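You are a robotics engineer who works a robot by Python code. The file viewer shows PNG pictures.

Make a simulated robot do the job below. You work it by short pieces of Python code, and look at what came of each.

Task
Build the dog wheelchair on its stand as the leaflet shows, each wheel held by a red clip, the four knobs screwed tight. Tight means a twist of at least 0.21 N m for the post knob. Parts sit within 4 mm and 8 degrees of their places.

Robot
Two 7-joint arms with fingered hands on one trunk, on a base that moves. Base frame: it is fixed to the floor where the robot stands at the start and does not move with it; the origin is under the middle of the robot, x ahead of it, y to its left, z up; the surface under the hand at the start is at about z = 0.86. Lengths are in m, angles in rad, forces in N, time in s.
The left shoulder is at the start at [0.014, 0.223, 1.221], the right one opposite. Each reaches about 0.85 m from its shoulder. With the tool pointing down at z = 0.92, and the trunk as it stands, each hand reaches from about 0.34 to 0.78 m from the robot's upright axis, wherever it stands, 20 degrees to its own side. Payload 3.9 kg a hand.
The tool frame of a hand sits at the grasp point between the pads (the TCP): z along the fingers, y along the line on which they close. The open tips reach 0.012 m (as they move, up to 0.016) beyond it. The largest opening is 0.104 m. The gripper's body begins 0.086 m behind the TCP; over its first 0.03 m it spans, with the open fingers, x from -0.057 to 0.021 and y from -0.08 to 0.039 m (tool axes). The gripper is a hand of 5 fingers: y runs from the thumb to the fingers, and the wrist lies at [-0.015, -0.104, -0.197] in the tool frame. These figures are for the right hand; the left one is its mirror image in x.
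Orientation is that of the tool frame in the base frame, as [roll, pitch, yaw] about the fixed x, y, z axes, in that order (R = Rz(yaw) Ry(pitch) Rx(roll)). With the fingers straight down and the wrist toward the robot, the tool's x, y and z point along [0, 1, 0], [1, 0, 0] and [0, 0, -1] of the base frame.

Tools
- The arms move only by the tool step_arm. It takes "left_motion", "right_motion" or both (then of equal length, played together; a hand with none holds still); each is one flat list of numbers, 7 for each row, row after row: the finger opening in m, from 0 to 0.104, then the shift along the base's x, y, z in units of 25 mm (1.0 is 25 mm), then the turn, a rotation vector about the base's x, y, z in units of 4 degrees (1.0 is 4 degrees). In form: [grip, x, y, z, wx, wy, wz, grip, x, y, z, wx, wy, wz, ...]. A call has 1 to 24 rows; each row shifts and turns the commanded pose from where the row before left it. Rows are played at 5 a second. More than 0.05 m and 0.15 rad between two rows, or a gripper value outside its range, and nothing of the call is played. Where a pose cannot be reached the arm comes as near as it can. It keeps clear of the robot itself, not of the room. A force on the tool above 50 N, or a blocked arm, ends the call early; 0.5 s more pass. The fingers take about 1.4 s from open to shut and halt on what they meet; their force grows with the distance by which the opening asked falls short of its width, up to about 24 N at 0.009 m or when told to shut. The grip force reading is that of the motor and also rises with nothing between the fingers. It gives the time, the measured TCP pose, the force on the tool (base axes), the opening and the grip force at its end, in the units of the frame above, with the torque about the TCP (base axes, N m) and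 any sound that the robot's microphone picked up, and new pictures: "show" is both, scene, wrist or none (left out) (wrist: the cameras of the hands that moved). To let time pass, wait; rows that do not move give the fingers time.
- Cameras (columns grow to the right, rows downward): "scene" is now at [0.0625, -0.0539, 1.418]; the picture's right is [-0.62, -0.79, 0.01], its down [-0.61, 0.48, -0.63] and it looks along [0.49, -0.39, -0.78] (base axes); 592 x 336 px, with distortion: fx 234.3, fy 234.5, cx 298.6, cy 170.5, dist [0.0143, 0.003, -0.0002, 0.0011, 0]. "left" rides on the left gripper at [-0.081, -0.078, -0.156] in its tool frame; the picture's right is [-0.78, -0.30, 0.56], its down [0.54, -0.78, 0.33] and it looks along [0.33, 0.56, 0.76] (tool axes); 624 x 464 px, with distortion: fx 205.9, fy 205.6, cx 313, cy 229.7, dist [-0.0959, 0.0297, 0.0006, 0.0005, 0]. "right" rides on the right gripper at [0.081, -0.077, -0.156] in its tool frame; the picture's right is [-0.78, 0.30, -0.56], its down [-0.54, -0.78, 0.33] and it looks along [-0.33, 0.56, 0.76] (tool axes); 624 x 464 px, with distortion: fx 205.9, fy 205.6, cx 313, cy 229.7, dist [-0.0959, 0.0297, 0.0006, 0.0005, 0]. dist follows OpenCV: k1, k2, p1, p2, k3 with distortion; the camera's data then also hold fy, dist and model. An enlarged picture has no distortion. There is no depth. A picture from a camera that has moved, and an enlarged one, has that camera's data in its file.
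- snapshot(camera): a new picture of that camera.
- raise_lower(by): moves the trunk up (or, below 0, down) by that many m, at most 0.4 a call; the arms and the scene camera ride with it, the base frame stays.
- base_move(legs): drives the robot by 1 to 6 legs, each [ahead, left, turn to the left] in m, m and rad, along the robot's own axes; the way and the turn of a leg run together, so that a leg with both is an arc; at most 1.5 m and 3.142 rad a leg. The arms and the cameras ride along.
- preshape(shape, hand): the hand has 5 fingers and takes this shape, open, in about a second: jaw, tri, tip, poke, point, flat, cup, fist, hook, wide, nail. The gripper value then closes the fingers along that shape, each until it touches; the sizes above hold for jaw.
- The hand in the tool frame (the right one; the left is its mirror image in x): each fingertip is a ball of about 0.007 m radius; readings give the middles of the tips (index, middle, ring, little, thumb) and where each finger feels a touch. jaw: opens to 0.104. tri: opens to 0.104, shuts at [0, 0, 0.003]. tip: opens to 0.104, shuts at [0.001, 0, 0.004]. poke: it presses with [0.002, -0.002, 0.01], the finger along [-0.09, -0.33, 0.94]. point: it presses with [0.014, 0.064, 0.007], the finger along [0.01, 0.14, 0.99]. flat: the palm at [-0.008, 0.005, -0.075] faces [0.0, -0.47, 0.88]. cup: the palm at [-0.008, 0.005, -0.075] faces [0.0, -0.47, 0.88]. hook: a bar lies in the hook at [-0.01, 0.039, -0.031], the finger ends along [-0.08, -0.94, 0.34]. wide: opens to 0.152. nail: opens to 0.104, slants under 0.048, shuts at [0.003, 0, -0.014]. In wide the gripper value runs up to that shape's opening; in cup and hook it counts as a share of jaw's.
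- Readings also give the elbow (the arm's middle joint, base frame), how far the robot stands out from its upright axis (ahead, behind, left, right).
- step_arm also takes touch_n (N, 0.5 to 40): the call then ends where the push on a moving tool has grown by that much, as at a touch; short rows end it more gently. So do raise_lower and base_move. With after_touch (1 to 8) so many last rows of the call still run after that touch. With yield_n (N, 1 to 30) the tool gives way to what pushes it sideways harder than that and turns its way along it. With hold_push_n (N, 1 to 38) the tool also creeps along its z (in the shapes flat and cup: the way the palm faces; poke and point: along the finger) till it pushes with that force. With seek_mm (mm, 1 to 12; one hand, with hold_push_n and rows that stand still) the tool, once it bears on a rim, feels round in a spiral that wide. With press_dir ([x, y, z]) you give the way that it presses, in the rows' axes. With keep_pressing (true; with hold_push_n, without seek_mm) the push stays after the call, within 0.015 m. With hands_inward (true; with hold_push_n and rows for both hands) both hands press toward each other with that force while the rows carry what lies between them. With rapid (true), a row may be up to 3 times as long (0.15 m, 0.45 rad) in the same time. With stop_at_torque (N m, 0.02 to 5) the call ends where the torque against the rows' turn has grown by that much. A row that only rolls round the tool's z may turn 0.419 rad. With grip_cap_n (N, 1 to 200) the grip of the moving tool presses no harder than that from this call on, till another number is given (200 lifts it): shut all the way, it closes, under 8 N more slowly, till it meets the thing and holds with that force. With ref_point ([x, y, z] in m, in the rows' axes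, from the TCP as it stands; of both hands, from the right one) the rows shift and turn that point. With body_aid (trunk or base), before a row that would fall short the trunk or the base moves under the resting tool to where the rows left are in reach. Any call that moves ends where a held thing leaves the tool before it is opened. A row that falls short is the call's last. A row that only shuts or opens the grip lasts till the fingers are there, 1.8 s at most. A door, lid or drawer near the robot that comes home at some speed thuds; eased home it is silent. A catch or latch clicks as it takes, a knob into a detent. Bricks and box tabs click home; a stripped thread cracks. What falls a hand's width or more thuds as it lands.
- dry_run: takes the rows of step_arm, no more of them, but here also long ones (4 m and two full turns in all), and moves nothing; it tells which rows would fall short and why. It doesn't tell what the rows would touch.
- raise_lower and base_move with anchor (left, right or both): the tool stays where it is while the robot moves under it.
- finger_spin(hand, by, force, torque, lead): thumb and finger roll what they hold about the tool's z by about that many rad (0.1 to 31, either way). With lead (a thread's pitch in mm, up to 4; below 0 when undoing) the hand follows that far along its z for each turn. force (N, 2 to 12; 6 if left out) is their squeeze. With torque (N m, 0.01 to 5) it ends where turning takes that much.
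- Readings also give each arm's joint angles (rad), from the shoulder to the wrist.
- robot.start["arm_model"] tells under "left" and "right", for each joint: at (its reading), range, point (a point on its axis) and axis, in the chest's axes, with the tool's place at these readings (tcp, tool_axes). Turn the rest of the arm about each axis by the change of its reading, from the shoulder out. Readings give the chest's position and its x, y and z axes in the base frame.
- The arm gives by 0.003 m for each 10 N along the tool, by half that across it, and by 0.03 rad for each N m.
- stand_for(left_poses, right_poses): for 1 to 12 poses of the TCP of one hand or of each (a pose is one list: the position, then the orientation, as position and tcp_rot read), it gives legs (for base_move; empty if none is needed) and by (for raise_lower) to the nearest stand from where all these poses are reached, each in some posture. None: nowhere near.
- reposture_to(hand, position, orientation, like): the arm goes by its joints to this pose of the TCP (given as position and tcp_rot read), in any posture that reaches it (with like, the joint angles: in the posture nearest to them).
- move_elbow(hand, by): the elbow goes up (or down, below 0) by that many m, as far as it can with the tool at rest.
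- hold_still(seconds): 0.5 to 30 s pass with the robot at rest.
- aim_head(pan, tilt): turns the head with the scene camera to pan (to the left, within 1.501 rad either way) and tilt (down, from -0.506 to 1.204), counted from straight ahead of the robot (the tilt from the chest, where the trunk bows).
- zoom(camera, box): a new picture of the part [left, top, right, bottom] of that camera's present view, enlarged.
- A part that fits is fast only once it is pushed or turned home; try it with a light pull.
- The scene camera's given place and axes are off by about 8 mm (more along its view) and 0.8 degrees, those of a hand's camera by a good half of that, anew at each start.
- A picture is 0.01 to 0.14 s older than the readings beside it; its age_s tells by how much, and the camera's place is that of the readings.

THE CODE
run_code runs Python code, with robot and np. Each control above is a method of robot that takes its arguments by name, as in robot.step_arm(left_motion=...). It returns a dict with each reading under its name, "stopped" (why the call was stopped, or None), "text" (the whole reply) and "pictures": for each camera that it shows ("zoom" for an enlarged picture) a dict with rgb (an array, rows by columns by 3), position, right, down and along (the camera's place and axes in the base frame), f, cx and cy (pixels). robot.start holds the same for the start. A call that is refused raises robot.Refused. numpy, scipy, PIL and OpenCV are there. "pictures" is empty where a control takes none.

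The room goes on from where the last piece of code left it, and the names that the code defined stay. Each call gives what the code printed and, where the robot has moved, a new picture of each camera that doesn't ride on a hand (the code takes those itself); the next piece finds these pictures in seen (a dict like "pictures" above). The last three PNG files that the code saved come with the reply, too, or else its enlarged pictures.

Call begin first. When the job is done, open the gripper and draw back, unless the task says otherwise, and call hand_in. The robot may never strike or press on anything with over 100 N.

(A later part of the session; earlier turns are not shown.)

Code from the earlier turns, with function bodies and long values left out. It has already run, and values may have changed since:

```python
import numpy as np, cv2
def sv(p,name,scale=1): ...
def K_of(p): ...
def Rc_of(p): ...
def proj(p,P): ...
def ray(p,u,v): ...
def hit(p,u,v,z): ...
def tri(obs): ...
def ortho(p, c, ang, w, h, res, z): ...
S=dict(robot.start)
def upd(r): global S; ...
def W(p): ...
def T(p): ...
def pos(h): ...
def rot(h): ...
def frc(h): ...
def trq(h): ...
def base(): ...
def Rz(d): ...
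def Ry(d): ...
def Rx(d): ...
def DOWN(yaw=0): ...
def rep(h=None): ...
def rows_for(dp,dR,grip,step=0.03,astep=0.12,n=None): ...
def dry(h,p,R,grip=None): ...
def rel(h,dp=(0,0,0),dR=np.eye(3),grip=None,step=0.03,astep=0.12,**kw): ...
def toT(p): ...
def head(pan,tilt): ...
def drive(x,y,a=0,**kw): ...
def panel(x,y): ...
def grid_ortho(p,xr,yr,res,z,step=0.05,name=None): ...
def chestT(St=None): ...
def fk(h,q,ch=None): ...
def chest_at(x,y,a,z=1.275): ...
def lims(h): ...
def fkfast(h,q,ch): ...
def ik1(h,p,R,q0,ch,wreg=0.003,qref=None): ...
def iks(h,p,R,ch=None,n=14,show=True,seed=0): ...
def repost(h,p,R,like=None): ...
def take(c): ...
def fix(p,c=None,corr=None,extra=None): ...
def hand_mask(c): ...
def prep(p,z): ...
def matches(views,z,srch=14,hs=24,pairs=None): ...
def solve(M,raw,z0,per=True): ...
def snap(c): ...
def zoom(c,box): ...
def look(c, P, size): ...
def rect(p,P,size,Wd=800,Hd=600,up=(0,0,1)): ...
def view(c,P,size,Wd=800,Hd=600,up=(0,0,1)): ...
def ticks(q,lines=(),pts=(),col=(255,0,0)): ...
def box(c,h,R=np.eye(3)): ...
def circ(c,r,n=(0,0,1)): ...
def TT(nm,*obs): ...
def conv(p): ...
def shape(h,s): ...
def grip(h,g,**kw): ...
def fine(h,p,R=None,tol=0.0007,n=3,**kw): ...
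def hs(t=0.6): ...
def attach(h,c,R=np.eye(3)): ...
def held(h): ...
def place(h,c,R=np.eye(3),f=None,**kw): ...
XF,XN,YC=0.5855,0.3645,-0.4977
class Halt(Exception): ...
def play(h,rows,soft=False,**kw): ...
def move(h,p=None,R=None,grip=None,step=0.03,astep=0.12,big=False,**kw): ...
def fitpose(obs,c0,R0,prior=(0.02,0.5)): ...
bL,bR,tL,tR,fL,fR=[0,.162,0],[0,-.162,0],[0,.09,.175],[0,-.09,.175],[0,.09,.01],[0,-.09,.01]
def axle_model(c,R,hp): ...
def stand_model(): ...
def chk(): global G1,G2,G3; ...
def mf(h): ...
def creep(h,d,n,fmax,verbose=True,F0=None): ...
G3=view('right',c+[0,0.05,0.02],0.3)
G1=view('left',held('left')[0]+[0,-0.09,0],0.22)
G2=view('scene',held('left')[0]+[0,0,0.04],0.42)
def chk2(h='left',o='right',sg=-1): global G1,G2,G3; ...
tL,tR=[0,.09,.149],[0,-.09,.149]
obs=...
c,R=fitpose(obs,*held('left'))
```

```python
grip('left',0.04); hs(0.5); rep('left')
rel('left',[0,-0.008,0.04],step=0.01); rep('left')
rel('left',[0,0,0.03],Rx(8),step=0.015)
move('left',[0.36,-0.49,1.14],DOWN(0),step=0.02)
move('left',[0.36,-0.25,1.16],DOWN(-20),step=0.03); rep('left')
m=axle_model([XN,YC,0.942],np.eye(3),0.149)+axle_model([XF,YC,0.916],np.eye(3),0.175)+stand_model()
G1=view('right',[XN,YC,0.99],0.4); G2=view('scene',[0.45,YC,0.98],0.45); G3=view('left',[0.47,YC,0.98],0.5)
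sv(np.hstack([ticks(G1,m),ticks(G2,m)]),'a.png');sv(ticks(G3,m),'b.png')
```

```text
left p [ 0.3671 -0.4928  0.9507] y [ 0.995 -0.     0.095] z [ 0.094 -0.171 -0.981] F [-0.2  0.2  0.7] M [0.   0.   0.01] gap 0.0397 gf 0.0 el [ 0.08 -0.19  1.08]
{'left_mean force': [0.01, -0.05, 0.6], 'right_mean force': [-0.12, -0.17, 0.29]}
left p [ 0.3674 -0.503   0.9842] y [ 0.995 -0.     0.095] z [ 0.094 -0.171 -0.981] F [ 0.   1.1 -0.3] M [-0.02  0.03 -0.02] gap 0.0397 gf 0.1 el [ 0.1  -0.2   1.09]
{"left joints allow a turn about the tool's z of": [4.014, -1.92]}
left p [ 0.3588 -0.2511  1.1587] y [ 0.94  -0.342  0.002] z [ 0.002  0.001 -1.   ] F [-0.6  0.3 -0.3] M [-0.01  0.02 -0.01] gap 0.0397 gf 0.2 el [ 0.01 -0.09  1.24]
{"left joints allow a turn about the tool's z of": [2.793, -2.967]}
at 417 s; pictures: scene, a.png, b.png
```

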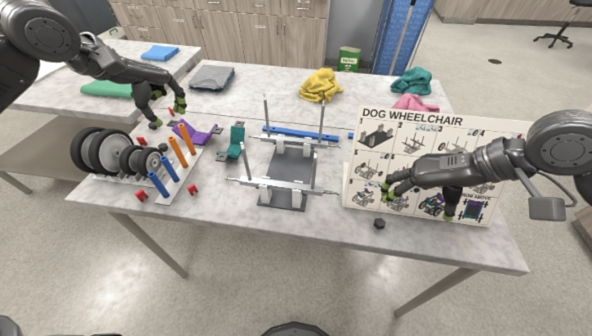

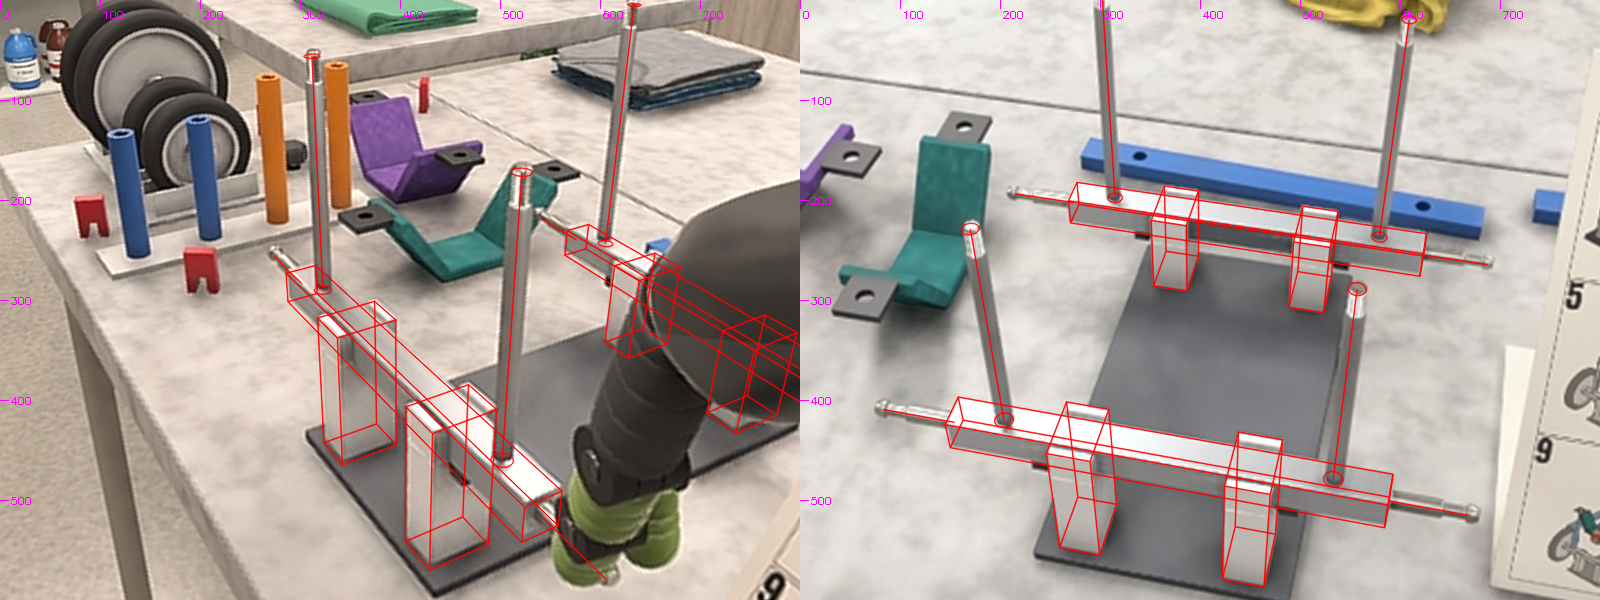

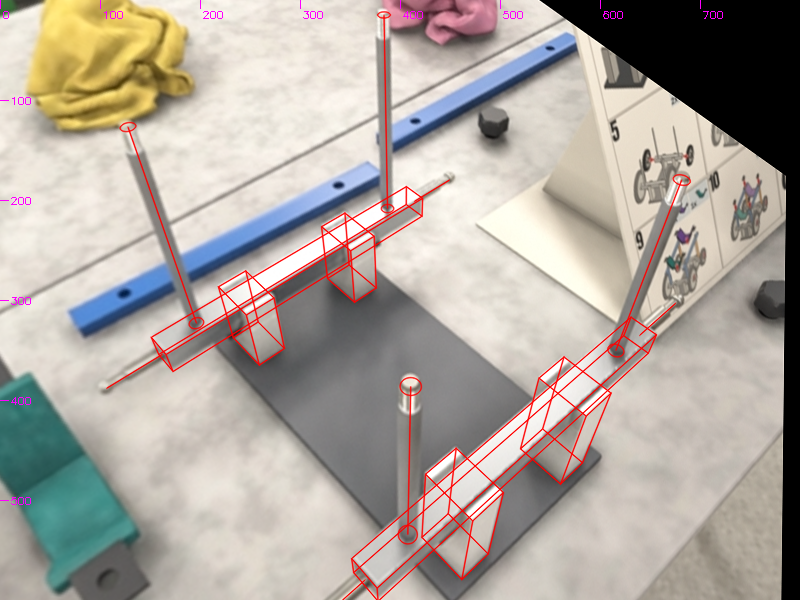

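```python
L1=view('scene',[0.40,-0.67,0.93],0.22); L2=view('left',[0.43,-0.67,0.95],0.3)
move('right',[0.24,-0.82,1.12],DOWN(40))
L3=view('right',[0.40,-0.67,0.93],0.22)
sv(np.hstack([ticks(L1),ticks(L3)]),'a.png');sv(ticks(L2),'c.png')
move('right',[0.25,-0.90,1.22],DOWN(20)); move('left',[0.34,-0.25,1.2],DOWN(-20))
r=drive(-0.08,-0.15,0); rep()
head(0.2,0.9)
W1=view('scene',[0.42,0.04,0.93],0.34)
move('left',[0.42,0.20,1.12],DOWN(-60)); rep('left')
W2=view('left',[0.42,0.07,0.93],0.28)
sv(np.hstack([ticks(W1),ticks(W2)]),'b.png')
```

```text
base [-0.078 -0.144 -0.004] None
left p [0.3601 0.2297 1.1999] y [ 0.943 -0.333  0.001] z [ 0.    -0.001 -1.   ] F [ 0.4  0.4 -0.4] M [-0.01  0.01  0.02] gap 0.0397 gf 0.1 el [0.03 0.39 1.25]
right p [ 0.2757 -0.4215  1.2207] y [ 0.939  0.345 -0.005] z [-0.001 -0.01  -1.   ] F [-0.3  0.7 -0.2] M [-0.02 -0.01  0.03] gap 0.0979 gf 0.0 el [ 0.04 -0.68  1.25]
left p [0.4192 0.1991 1.1193] y [ 0.499 -0.866  0.001] z [ 0.    -0.001 -1.   ] F [ 0.1  0.  -0.9] M [-0.02 -0.01 -0.02] gap 0.0397 gf 0.1 el [0.1  0.35 1.2 ]
{"left joints allow a turn about the tool's z of": [1.92, -3.84]}
at 434 s; pictures: scene, a.png, c.png, b.png
```

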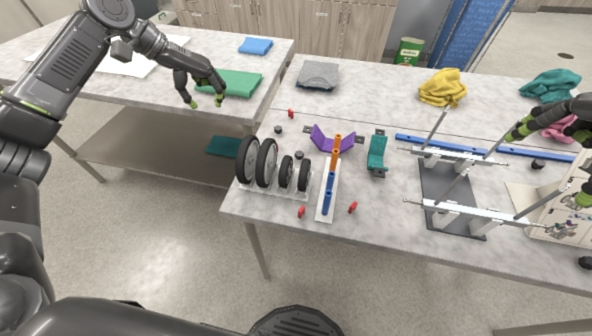

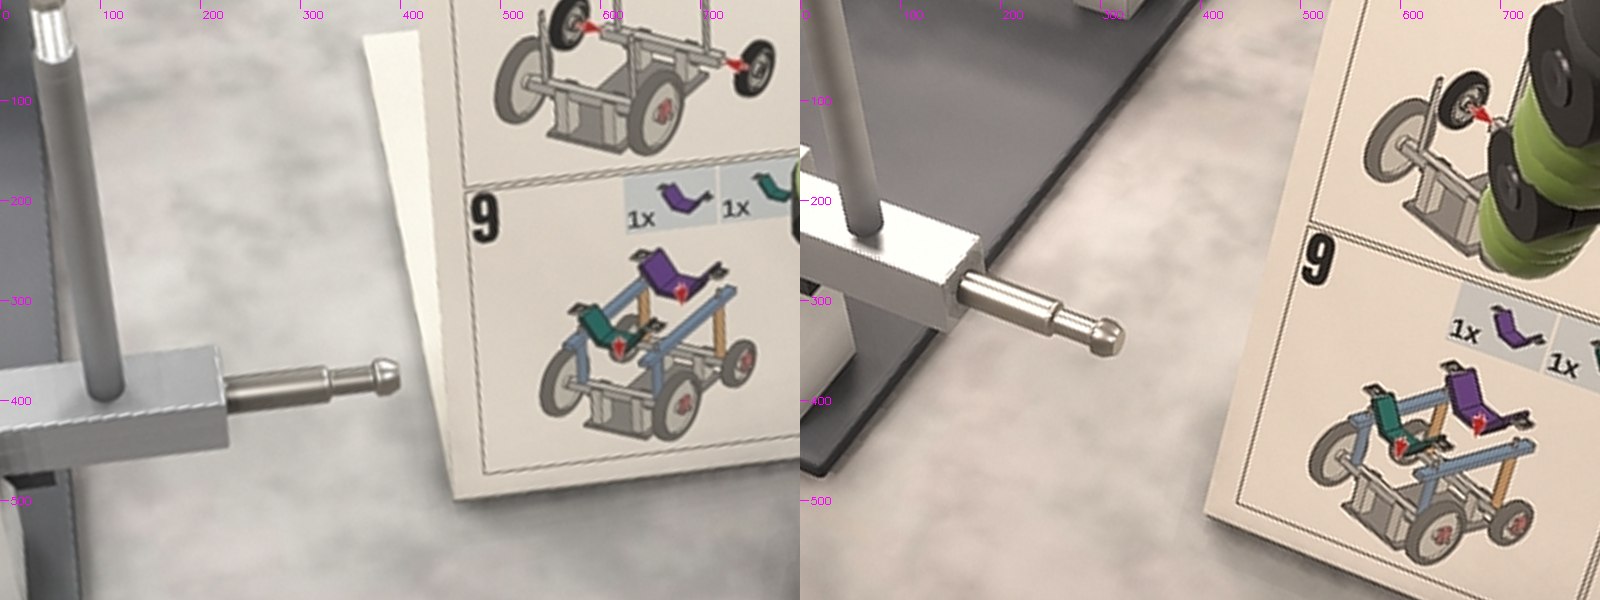

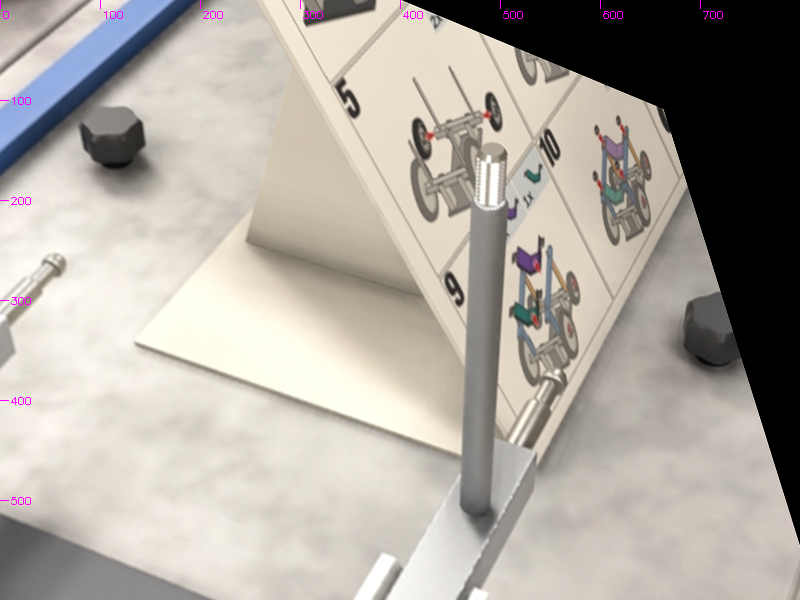

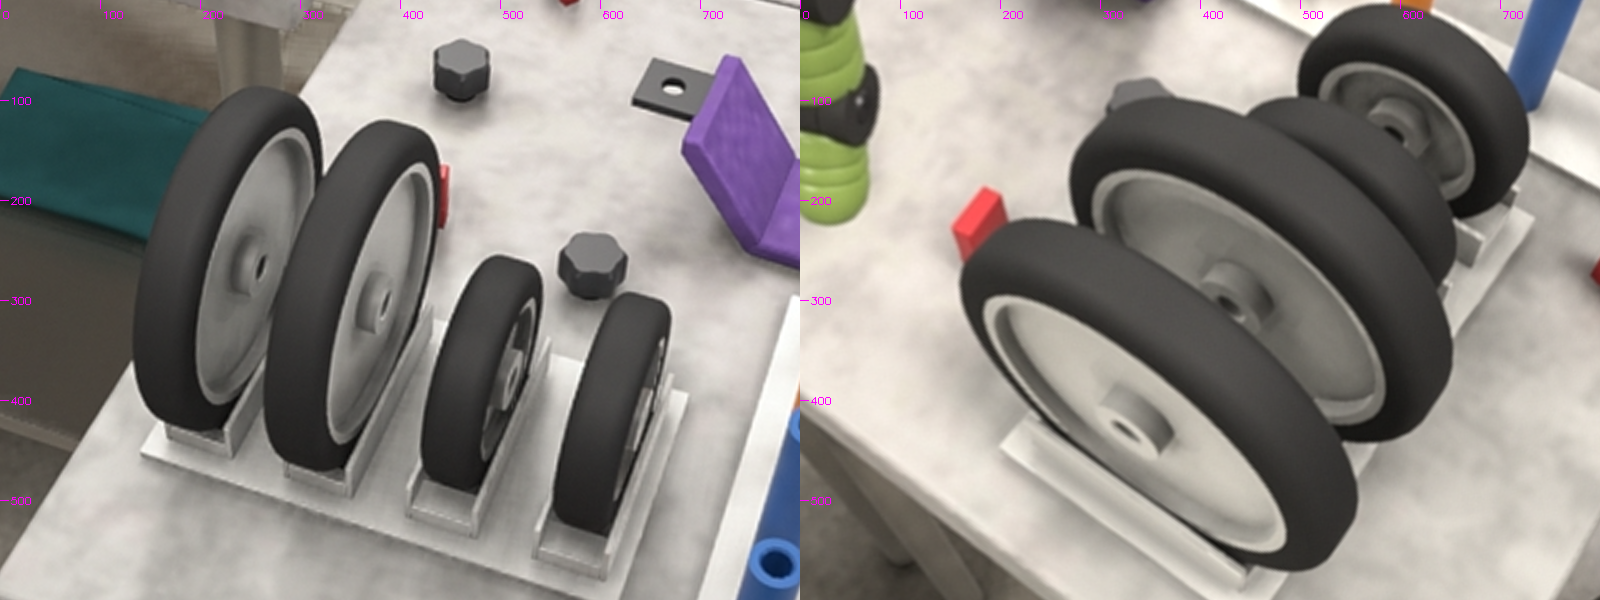

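```python
TT('leaf bl',(L1,454,499),(L3,405,513),(L2,541,462))
TT('ball tip',(L1,399,376),(L3,317,343)); TT('groove start',(L1,329,383),(L3,256,317));TT('groove end',(L1,373,378),(L3,293,332))
TT('bar end top front',(L1,225,400),(L3,144,278),(L2,536,448)); TT('bar end top back',(L1,219,346),(L3,179,236))
def planehit(p,u,v,P0,n):
    w=ray(p,u,v); n=np.array(n,float); return p['position']+w*((np.array(P0)-p['position'])@n)/(w@n)
n_=[-0.857,0,0.514]
for q,u,v in [(L1,417,0),(L1,438,300),(L3,530,0),(L3,460,290),(L2,268,0),(L2,420,265)]: print(planehit(q,u,v,[0.386,0,0.862],n_).round(4))
print(hit(L2,135,343,0.862))
def wheel_model(c,R,r,hw=0.01):
    c=np.array(c,float);a=R[:,1]
    L=circ(c,r,a)
    for s in(-1,1): L+=circ(c+a*s*hw,r-0.006,a)+circ(c+a*s*0.009,r-0.017,a)+circ(c+a*s*0.013,0.0105,a)+circ(c+a*s*0.013,0.0048,a)
    return L
move('left',[0.40,-0.08,1.12],DOWN(50)); W3=view('left',[0.42,0.02,0.92],0.28)
move('left',[0.45,0.12,1.14],DOWN(10)); W4=view('left',[0.42,0.04,0.93],0.28)
sv(np.hstack([ticks(W3),ticks(W4)]),'b.png')
```

```text
leaf bl [ 0.3732 -0.6834  0.8713] [7.6 4.1 2.8]
ball tip [ 0.363  -0.6642  0.9463] [2.8 2.9]
groove start [ 0.3637 -0.6458  0.9463] [3.6 3.6]
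groove end [ 0.3629 -0.6573  0.9472] [3.2 3.3]
bar end top front [ 0.3555 -0.618   0.9554] [3.7 5.1 1.3]
bar end top back [ 0.3724 -0.6185  0.9562] [3.5 3.4]
[ 0.4597 -0.6836  0.9849]
[ 0.4145 -0.6831  0.9096]
[ 0.4635 -0.6779  0.9913]
[ 0.4201 -0.6792  0.9189]
[ 0.4962 -0.6989  1.0457]
[ 0.4349 -0.6985  0.9435]
[ 0.56753216 -0.68096061  0.862     ]
Traceback (most recent call last):
  File "code62", line 14, in <module>
    move('left',[0.40,-0.08,1.12],DOWN(50)); W3=view('left',[0.42,0.02,0.92],0.28)
    ~~~~^^^^^^^^^^^^^^^^^^^^^^^^^^^^^^^^^^^
  File "code39", line 16, in move
    if Rot.from_matrix(dR).magnitude()>np.radians(100) and not big: raise Halt('big turn')
                                                                    ^^^^^^^^^^^^^^^^^^^^^^
Halt: big turn
at 434 s; pictures: none, as the robot has not moved
```

```python
move('left',[0.45,0.12,1.14],DOWN(10)); W4=view('left',[0.42,0.04,0.93],0.28)
move('left',[0.42,-0.04,1.12],DOWN(35)); W3=view('left',[0.42,0.02,0.92],0.28); rep('left')
sv(np.hstack([ticks(W3),ticks(W4)]),'b.png')
```

```text
left p [ 0.416  -0.0371  1.1223] y [0.82  0.573 0.001] z [ 0.002 -0.001 -1.   ] F [0.6 0.3 0.7] M [-0.02  0.02  0.01] gap 0.0397 gf 0.0 el [0.24 0.2  1.25]
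{"left joints allow a turn about the tool's z of": [4.189, -1.745]}
at 441 s; pictures: scene, b.png
```

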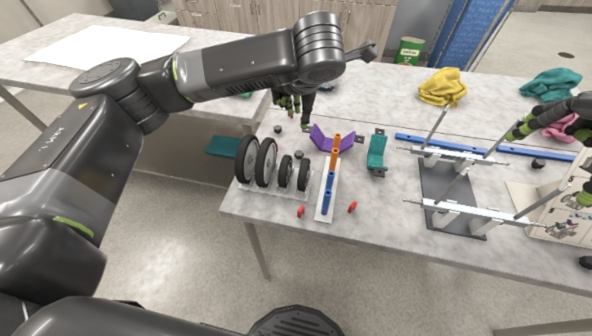

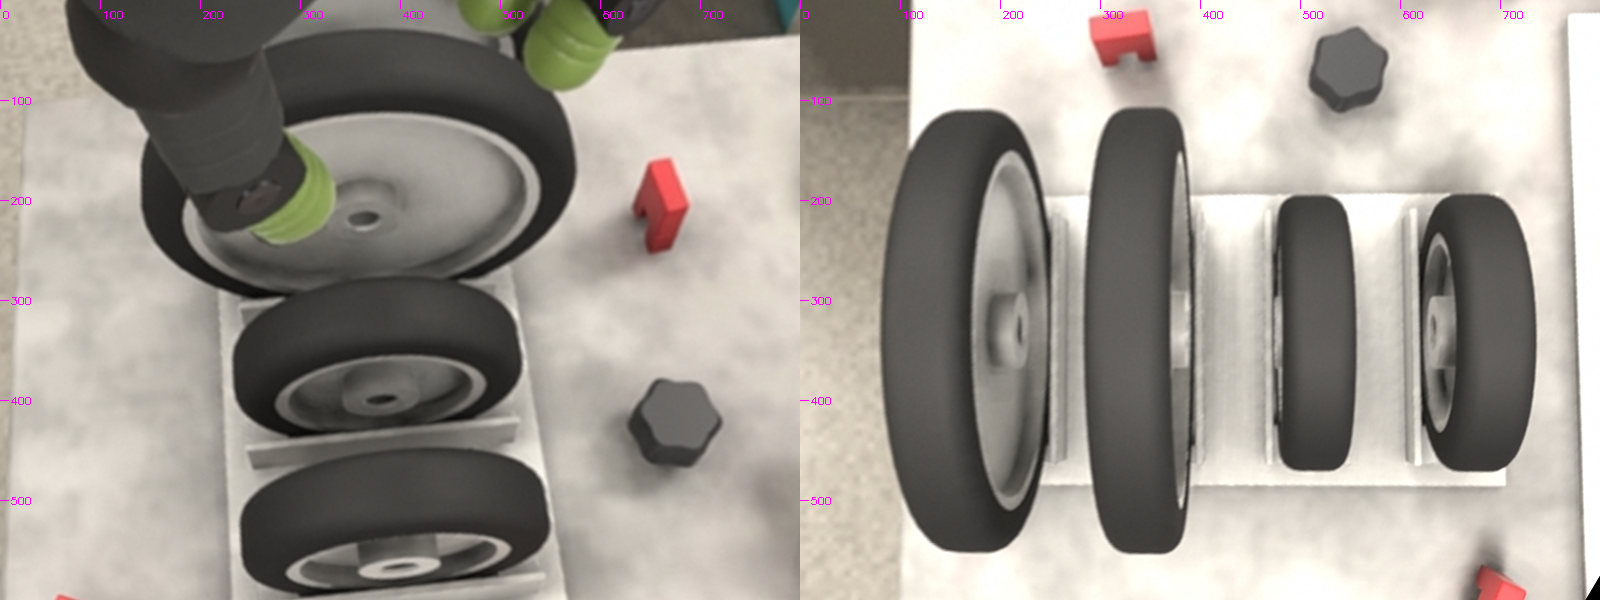

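```python
TT('big1 R hole',(W1,261,266),(W4,219,329)); TT('big2 R hole',(W1,385,302),(W3,363,220)); TT('small1 R hole',(W1,514,378),(W3,381,398))
print('big1 L hole',planehit(W2,326,429,[0.41,0,0],[1,0,0]),'big2 L',planehit(W2,430,303,[0.41,0,0],[1,0,0]),'small2 L',planehit(W2,593,135,[0.41,0,0],[1,0,0]))
TT('small2 L hole',(W2,593,135),(W4,634,328))
for nm,q,pts,z in [('big2',W4,[(345,106),(345,553),(284,330),(372,330)],0.942),('small1',W4,[(513,196),(513,470),(481,330),(556,330)],0.915),('big1',W4,[(172,110),(172,552)],0.942),('small2',W4,[(675,194),(675,471)],0.915)]:
    print(nm,[hit(q,u,v,z).round(4)[:2] for u,v in pts])
print(W4['position'])
```

```text
big1 R hole [0.4099 0.1009 0.9378] [2.7 3.4]
big2 R hole [0.4097 0.0427 0.9388] [0.1 0.1]
small1 R hole [ 0.4096 -0.0147  0.915 ] [2.2 2.7]
big1 L hole [0.41       0.12450977 0.93308919] big2 L [0.41       0.0660542  0.93272907] small2 L [ 0.41       -0.0498732   0.90570602]
small2 L hole [ 0.4096 -0.0448  0.9117] [3.6 4. ]
big2 [array([0.4861, 0.0584]), array([0.3346, 0.0578]), array([0.409 , 0.0789]), array([0.4089, 0.049 ])]
small1 [array([ 0.4592, -0.0007]), array([3.6e-01, 1.0e-04]), array([0.4102, 0.0113]), array([ 0.4101, -0.0158])]
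big1 [array([0.4854, 0.1186]), array([0.3346, 0.116 ])]
small2 [array([ 0.4595, -0.0593]), array([ 0.3598, -0.0573])]
[0.39122509 0.0240944  1.29404714]
at 441 s; pictures: none, as the robot has not moved
```

```python
move('left',[0.43,0.08,1.12],DOWN(-30),grip=0.042)
move('left',[0.41,0.1135,1.06],DOWN(-90)); fine('left',[0.41,0.1135,1.04],DOWN(-90),step=0.01); rep('left'); print(S['left_joint angles'])
def wheel_model(c,R,r,hw=0.012):
    c=np.array(c,float);a=R[:,1]
    L=circ(c,r,a)
    for s in(-1,1): L+=circ(c+a*s*0.0115,r-0.016,a)+circ(c+a*s*0.013,0.011,a)+circ(c+a*s*0.013,0.005,a)
    return L
m=wheel_model([0.41,0.1135,0.938],np.eye(3),0.075)
G1=view('left',[0.41,0.1135,0.97],0.22); G2=view('scene',[0.41,0.1,0.98],0.26)
sv(np.hstack([ticks(G1,m),ticks(G2,m)]),'a.png')
```

```text
left p [0.4104 0.1131 1.0399] y [-0.004 -1.     0.004] z [-0.003 -0.004 -1.   ] F [ 0.4 -0.3  0.6] M [ 0.02 -0.02  0.04] gap 0.0408 gf 0.1 el [0.14 0.32 1.21]
{"left joints allow a turn about the tool's z of": [1.92, -3.84]}
[1.234, 0.89, -1.161, 1.363, 1.93, -1.407, -1.178]
at 451 s; pictures: scene, a.png
```

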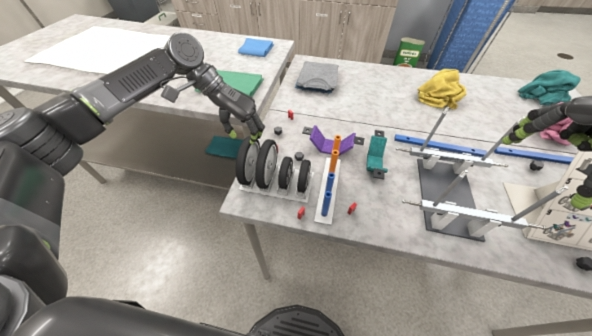

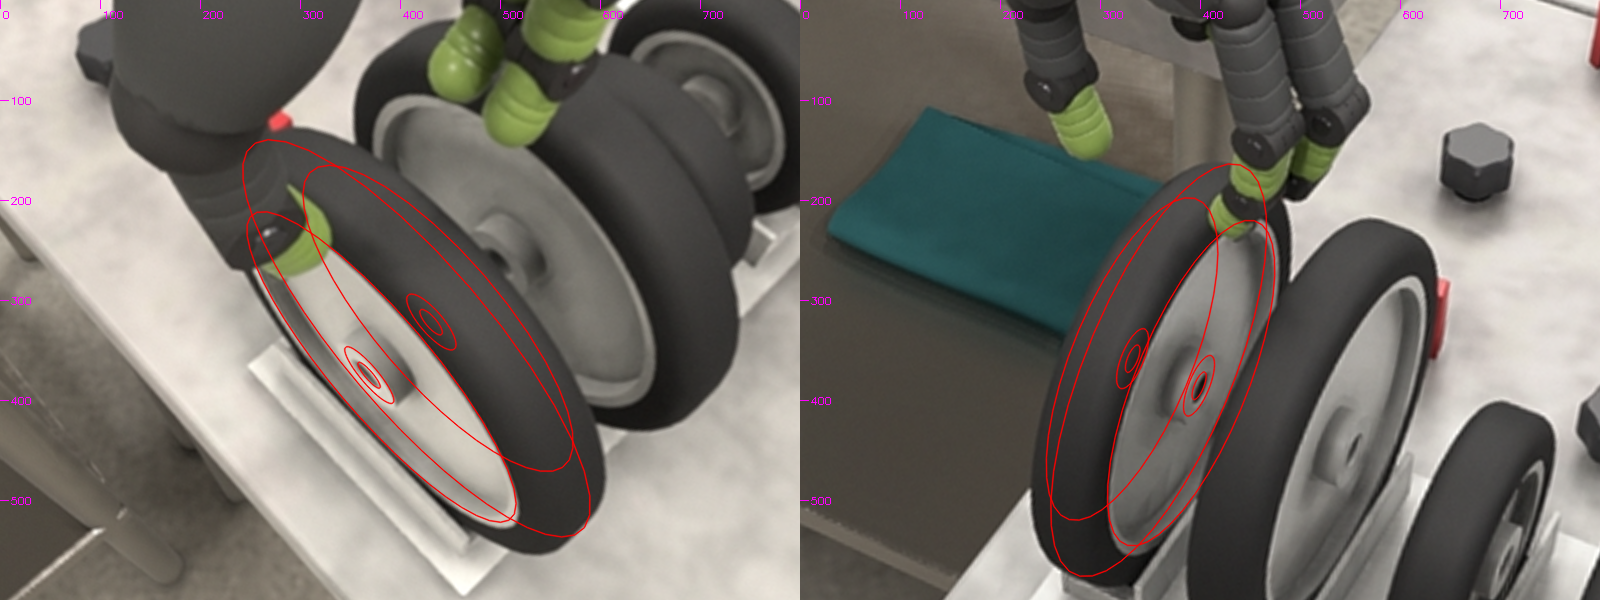

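```python
move('left',[0.41,0.113,1.002],DOWN(-90),step=0.006,touch_n=4); rep('left')
grip('left',0.010); hs(0.8); rep('left')
attach('left',[0.41,0.113,0.938])
rel('left',[0,0,0.035],step=0.005); hs(1); rep('left')
m=wheel_model(*held('left'),0.075)
G1=view('left',held('left')[0]+[0,0,0.02],0.22); G2=view('scene',held('left')[0]+[0,0,0.02],0.26)
sv(np.hstack([ticks(G1,m),ticks(G2,m)]),'a.png')
```

```text
left p [0.4087 0.1123 1.0009] y [-0.005 -1.    -0.008] z [-0.005  0.008 -1.   ] F [-1.   0.5 -0.6] M [-0.    0.01 -0.03] gap 0.0408 gf 0.0 el [0.14 0.32 1.2 ]
{"left joints allow a turn about the tool's z of": [1.92, -3.84]}
left p [0.4089 0.1121 1.0009] y [-0.006 -1.    -0.006] z [-0.006  0.006 -1.   ] F [ 0.2  0.2 -0.2] M [-0.04  0.    0.03] gap 0.0168 gf 17.7 el [0.14 0.32 1.2 ]
{'left_mean force': [-0.02, 0.0, 0.42], 'left_touch': [[-0.0091, 0.0102, 0.0042], [0.0089, 0.0104, 0.0043], None, None, [-0.0004, -0.0138, 0.0018]], 'right_mean force': [-0.01, 0.23, -0.08]}
left p [0.4099 0.113  1.0365] y [-0.006 -1.    -0.008] z [-0.005  0.008 -1.   ] F [-0.9 -0.5 -2.2] M [0.03 0.01 0.01] gap 0.0166 gf 18.6 el [0.14 0.32 1.21]
{'left_mean force': [-0.06, 0.14, -1.75], 'left_touch': [[-0.0092, 0.0107, 0.0037], [0.0085, 0.0104, 0.0041], None, None, [0.0001, -0.0144, 0.0023]], 'right_mean force': [-0.03, -0.23, -0.07]}
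at 461 s; pictures: scene, a.png
```

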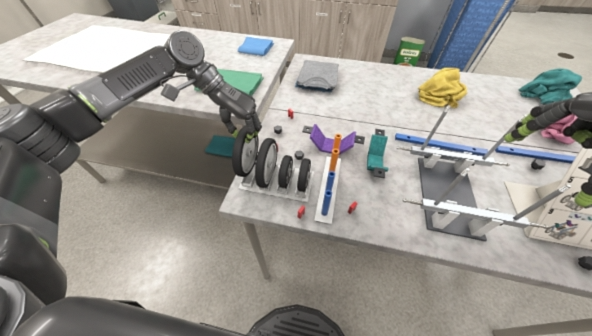

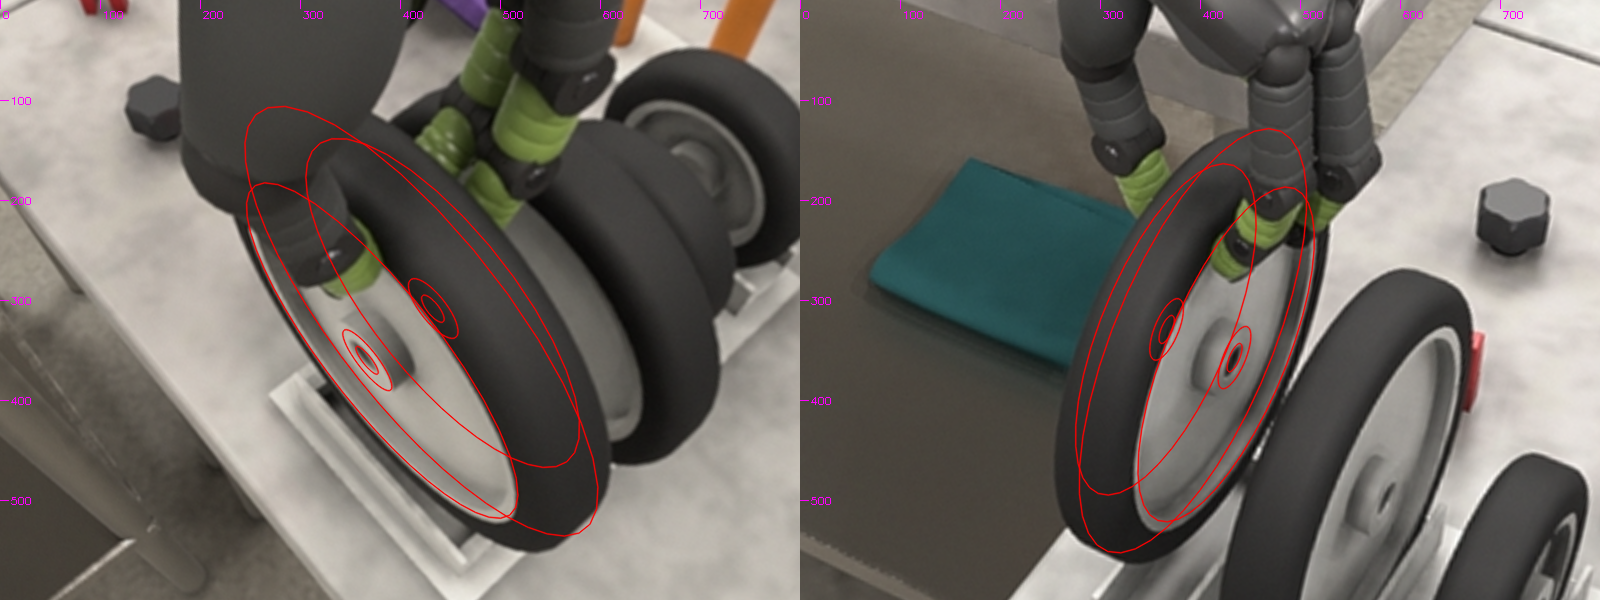

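```python
rel('left',[0,0.03,0.03],step=0.01); move('left',[0.36,0.30,1.17],step=0.02); rep('left')
r=drive(-0.08,-0.02,0)
o=iks('right',[0.41,0.055,1.002],DOWN(90),n=6)
move('right',[0.38,-0.12,1.16],DOWN(70),grip=0.042); move('right',[0.41,0.055,1.08],DOWN(90)); fine('right',[0.41,0.055,1.04],DOWN(90),step=0.01); rep(); print(S['right_joint angles'])
m=wheel_model([0.41,0.055,0.938],np.eye(3),0.075)
G1=view('right',[0.41,0.055,0.97],0.22); G2=view('scene',[0.41,0.055,0.98],0.26)
sv(np.hstack([ticks(G1,m),ticks(G2,m)]),'a.png')
```

```text
left p [0.3619 0.3003 1.1694] y [-0.006 -1.    -0.005] z [-0.002  0.005 -1.   ] F [ 0.   0.  -1.6] M [-0.    0.03  0.01] gap 0.0171 gf 19.8 el [0.09 0.36 1.27]
{'left_touch': [[-0.0084, 0.0116, 0.0037], [0.0075, 0.01, 0.0039], None, None, [-0.0004, -0.0128, 0.0023]], "left joints allow a turn about the tool's z of": [0.349, -4.363]}
base [-0.083 -0.022  0.007] None
m 0.54 [ 1.33  0.23 -1.42  1.24 -1.44  1.05  2.46] el [ 0.24 -0.29  1.2 ] wr [ 0.43 -0.05  1.2 ]
m 0.54 [ 1.08  0.13 -0.99  1.24 -1.8   1.32  2.45] el [ 0.22 -0.27  1.13] wr [ 0.43 -0.05  1.2 ]
m 0.20 [ 1.86  0.05 -2.36  1.24 -0.21  0.6   1.91] el [ 0.25 -0.24  1.36] wr [ 0.43 -0.05  1.2 ]
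m 0.00 [ 0.78 -0.4  -0.05  1.24  0.39 -1.84 -1.12] el [ 0.16 -0.11  1.08] wr [ 0.43 -0.05  1.2 ]
left p [0.3582 0.4259 1.1685] y [ 0.005 -1.    -0.004] z [-0.003  0.004 -1.   ] F [-0.7  0.2 -2.5] M [ 0.02  0.02 -0.03] gap 0.0172 gf 19.4 el [0.09 0.49 1.27]
right p [0.4069 0.0543 1.0389] y [-0.     1.     0.004] z [-0.003  0.004 -1.   ] F [-0.3  0.2 -0.2] M [ 0.03 -0.01 -0.02] gap 0.0418 gf 0.0 el [ 0.23 -0.28  1.16]
{'left_touch': [[-0.0096, 0.01, 0.0045], [0.0093, 0.011, 0.004], None, None, [-0.0004, -0.014, 0.0015]], "right joints allow a turn about the tool's z of": [2.967, -1.047]}
[1.171, 0.157, -1.033, 1.283, 1.415, -1.335, -0.623]
at 477 s; pictures: scene, a.png
```

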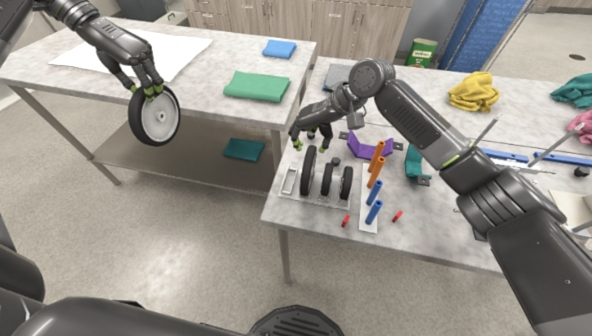

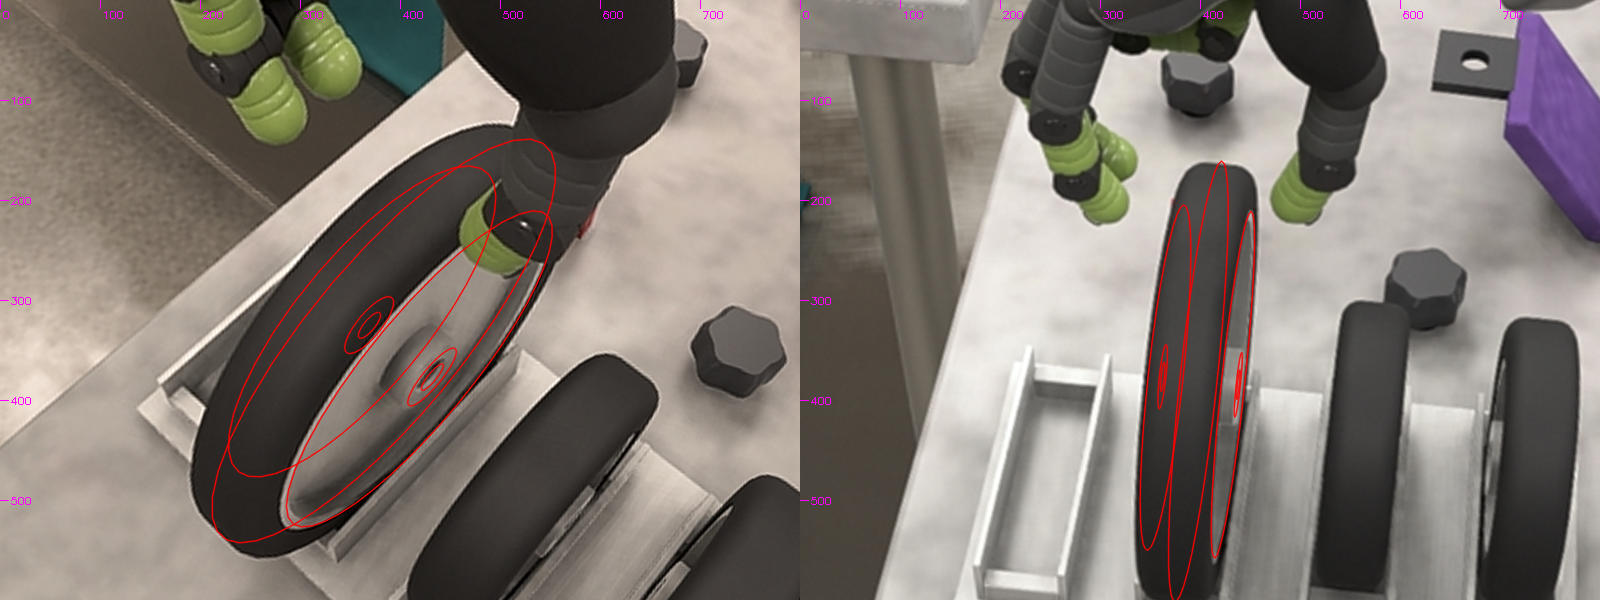

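```python
move('right',[0.4095,0.0555,1.015],DOWN(90),step=0.006,touch_n=4); rep('right')
move('right',[0.4095,0.0555,1.002],DOWN(90),step=0.004,touch_n=4); rep('right')
grip('right',0.010); hs(0.8); rep('right')
attach('right',[0.41,0.0555,0.938])
rel('right',[0,0,0.05],step=0.006); hs(1); rep('right')
m=wheel_model(*held('right'),0.075)
G1=view('right',held('right')[0]+[0,0,0.02],0.22); G2=view('scene',held('right')[0]+[0,0,0.02],0.26)
sv(np.hstack([ticks(G1,m),ticks(G2,m)]),'a.png')
```

```text
right p [0.4096 0.0559 1.0139] y [-0.     1.    -0.006] z [ 0.007 -0.006 -1.   ] F [-0.6  0.3 -0.6] M [0.   0.04 0.01] gap 0.0418 gf 0.1 el [ 0.23 -0.28  1.15]
{'left_touch': [[-0.009, 0.0097, 0.0044], [0.0093, 0.0112, 0.0046], None, None, [0.0001, -0.0133, 0.0023]], "right joints allow a turn about the tool's z of": [2.967, -0.873]}
right p [0.4113 0.0549 1.002 ] y [-0.     1.     0.002] z [-0.007  0.002 -1.   ] F [ 0.5 -0.  -0.2] M [0.02 0.02 0.02] gap 0.0418 gf 0.1 el [ 0.23 -0.27  1.14]
{'left_touch': [[-0.0088, 0.0103, 0.0042], [0.0087, 0.0108, 0.0034], None, None, [-0.0001, -0.0138, 0.0022]], "right joints allow a turn about the tool's z of": [2.967, -0.873]}
right p [0.4114 0.0548 1.0016] y [-0.     1.     0.002] z [-0.007  0.002 -1.   ] F [ 0.6 -0.3 -0.2] M [-0.   -0.02  0.  ] gap 0.0192 gf 24.0 el [ 0.23 -0.28  1.14]
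{'left_mean force': [0.04, 0.09, -1.94], 'left_touch': [[-0.0087, 0.0095, 0.004], [0.0083, 0.0111, 0.0043], None, None, [0.0, -0.0129, 0.0018]], 'right_mean force': [-0.17, -0.04, 0.08], 'right_touch': [[0.0086, 0.012, 0.0041], [-0.0081, 0.0125, 0.0029], None, None, [0.0016, -0.0125, 0.0022]]}
right p [0.4107 0.0537 1.0518] y [-0.002  1.     0.003] z [-0.005  0.003 -1.   ] F [-0.3  0.5 -1.8] M [ 0.03 -0.01  0.  ] gap 0.019 gf 23.9 el [ 0.24 -0.27  1.16]
{'left_mean force': [-0.07, 0.2, -1.58], 'left_touch': [[-0.0101, 0.0099, 0.0038], [0.0092, 0.0117, 0.0039], None, None, [-0.0004, -0.0136, 0.0022]], 'right_mean force': [-0.1, 0.16, -2.07], 'right_touch': [[0.0089, 0.0116, 0.0042], [-0.0083, 0.0123, 0.0034], None, None, [0.001, -0.0122, 0.0023]]}
at 485 s; pictures: scene, a.png
```

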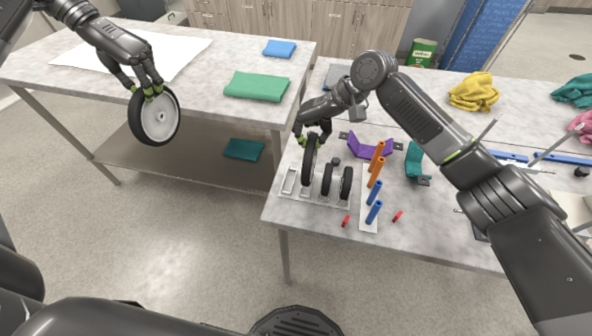

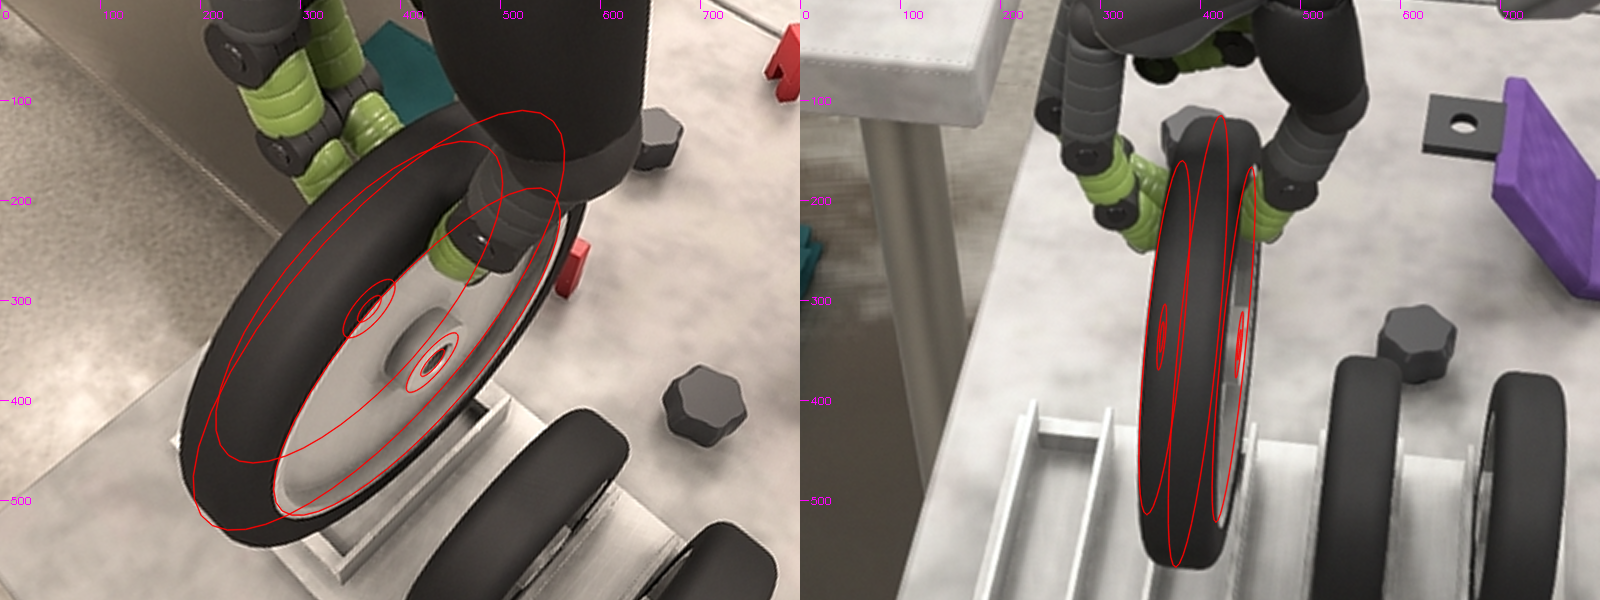

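```python
move('right',[0.40,0.03,1.20],step=0.02); move('right',[0.32,-0.25,1.25],step=0.02); move('left',[0.34,0.28,1.2],DOWN(-90),step=0.02); rep(); print(S['right_joint angles'],S['left_joint angles'])
r=drive(-0.10,-0.50,0); rep()
head(0,0.9)
```

```text
left p [0.3409 0.2785 1.2003] y [-0.006 -1.     0.002] z [-0.001 -0.002 -1.   ] F [ 0.4 -0.3 -2.4] M [-0.04 -0.04 -0.02] gap 0.0172 gf 19.0 el [0.1  0.48 1.27]
right p [ 0.319  -0.2519  1.2495] y [0.001 1.    0.002] z [-0.005  0.002 -1.   ] F [ 0.5  0.5 -2.6] M [-0.01  0.02 -0.02] gap 0.0187 gf 23.2 el [ 0.15 -0.49  1.25]
{'left_touch': [[-0.0109, 0.0097, 0.004], [0.0095, 0.011, 0.0045], None, None, [0.0007, -0.014, 0.0031]], 'right_touch': [[0.0089, 0.0127, 0.0043], [-0.0079, 0.0119, 0.0039], None, None, [0.0009, -0.0122, 0.002]], "left joints allow a turn about the tool's z of": [1.92, -4.014]}
[1.339, 0.866, -0.654, 1.674, 1.963, -1.831, -0.62] [1.445, 1.075, -1.011, 1.56, 2.08, -1.682, -0.96]
base [-0.102 -0.507  0.004] None
left p [ 0.3212 -0.2025  1.1997] y [ 0.003 -1.     0.004] z [-0.004 -0.004 -1.   ] F [ 0.5  0.1 -2.1] M [-0.03 -0.    0.03] gap 0.0172 gf 18.9 el [ 0.08 -0.    1.27]
right p [ 0.3035 -0.7312  1.251 ] y [-0.007  1.    -0.002] z [-0.005 -0.002 -1.   ] F [ 0.4  0.1 -1.7] M [-0.   -0.02 -0.02] gap 0.0187 gf 23.2 el [ 0.13 -0.97  1.24]
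{'left_touch': [[-0.0077, 0.0101, 0.0032], [0.0084, 0.0096, 0.004], None, None, [-0.0004, -0.0141, 0.002]], 'right_touch': [[0.0103, 0.0124, 0.0039], [-0.0086, 0.0126, 0.0034], None, None, [0.0007, -0.0119, 0.0023]]}
at 498 s; pictures: scene
```

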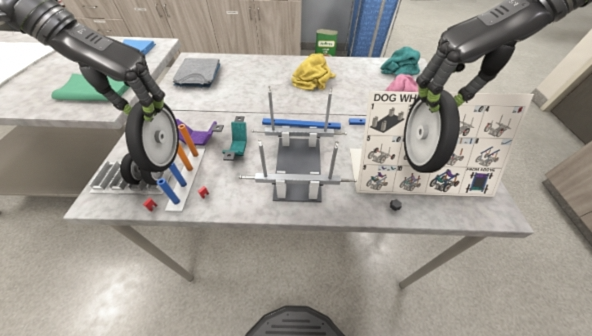

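```python
ZN,ZF=0.942,0.916
place('left',[XN,-0.30,1.06],step=0.02); place('left',[XN,-0.305,ZN+0.004],step=0.012,touch_n=4); hs(0.5); rep('left')
place('right',[0.275,-0.715,1.0],step=0.02); hs(0.5); rep('right')
def wchk(h,r,cams,size=0.1,sg=1,xa=XN,za=ZN,mod=True):
    global GG
    c,R=held(h); m=wheel_model(c,R,r) if mod else []
    tip=np.array([xa,YC+sg*0.167,za]); tg=(tip+c)/2
    GG=[view(k,tg,size if k!=h else size*2,600,600) for k in cams]
    sv(np.hstack([ticks(g,m,[tip]) for g in GG]),'a.png')
wchk('left',0.075,['right','scene','left'])
```

```text
left p [ 0.3631 -0.3057  1.0066] y [-0.007 -1.    -0.008] z [-0.005  0.008 -1.   ] F [-0.4  1.2 -1.8] M [0. 0. 0.] gap 0.0176 gf 20.0 el [ 0.12 -0.04  1.19]
{'left_mean force': [0.19, 0.14, -1.79], 'left_touch': [[-0.0077, 0.01, 0.0039], [0.0101, 0.0108, 0.0043], None, None, [0.0003, -0.0141, 0.0022]], 'right_mean force': [-0.14, -0.03, -1.98], 'right_touch': [[0.0074, 0.0113, 0.004], [-0.0089, 0.0125, 0.0031], None, None, [-0.0002, -0.0127, 0.0026]]}
right p [ 0.2781 -0.7139  1.0643] y [0.001 1.    0.001] z [-0.006  0.001 -1.   ] F [ 0.4 -0.9 -1.9] M [0.03 0.03 0.02] gap 0.0182 gf 22.6 el [ 0.07 -1.    1.18]
{'left_mean force': [0.33, -0.04, -2.11], 'left_touch': [[-0.0077, 0.0098, 0.0046], [0.0101, 0.0108, 0.004], None, None, [0.001, -0.0139, 0.0016]], 'right_mean force': [0.0, 0.42, -1.66], 'right_touch': [[0.0078, 0.0122, 0.0036], [-0.0089, 0.012, 0.0035], None, None, [0.0004, -0.0127, 0.0027]]}
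at 509 s; pictures: scene, a.png
```

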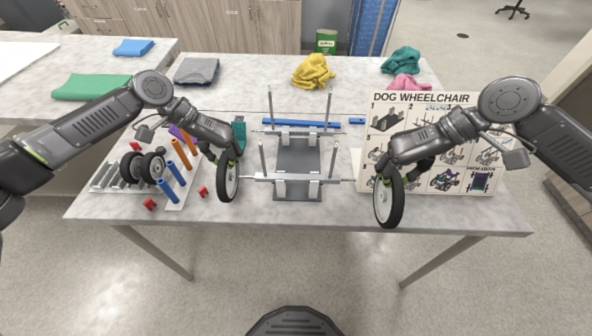

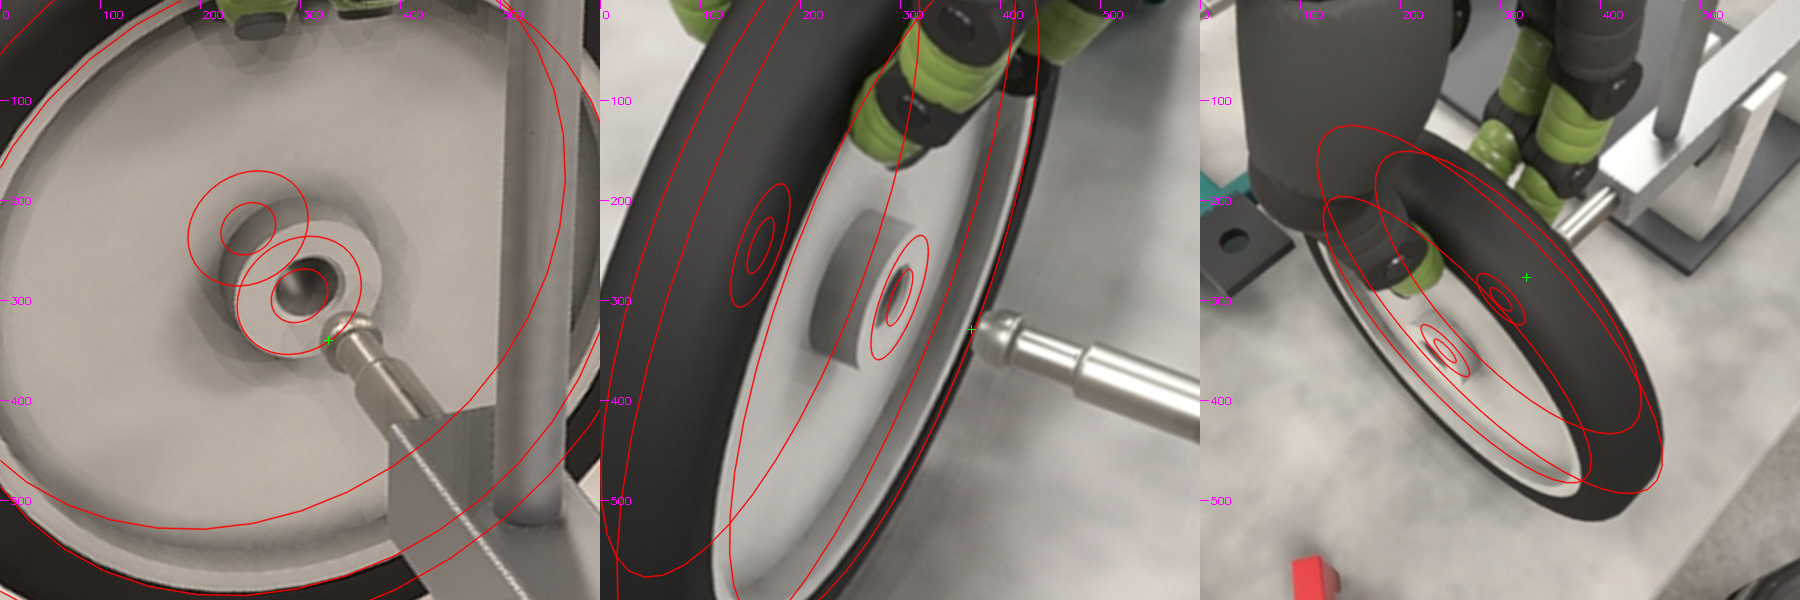

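```python
hole=TT('hole',(GG[0],309,286),(GG[1],293,296)); ball=TT('ball',(GG[0],352,340),(GG[1],406,338)); sh=TT('shoulder',(GG[0],386,389),(GG[1],483,373))
print(hole-ball,held('left')[0])
```

```text
hole [ 0.3656 -0.3162  0.9437] [7.2 7.2]
ball [ 0.3653 -0.3371  0.9442] [7.9 7.7]
shoulder [ 0.3657 -0.351   0.9423] [9.2 8.9]
[ 0.00027991  0.02088882 -0.00052342] [ 0.36423017 -0.3046221   0.94380307]
at 509 s; pictures: none, as the robot has not moved
```

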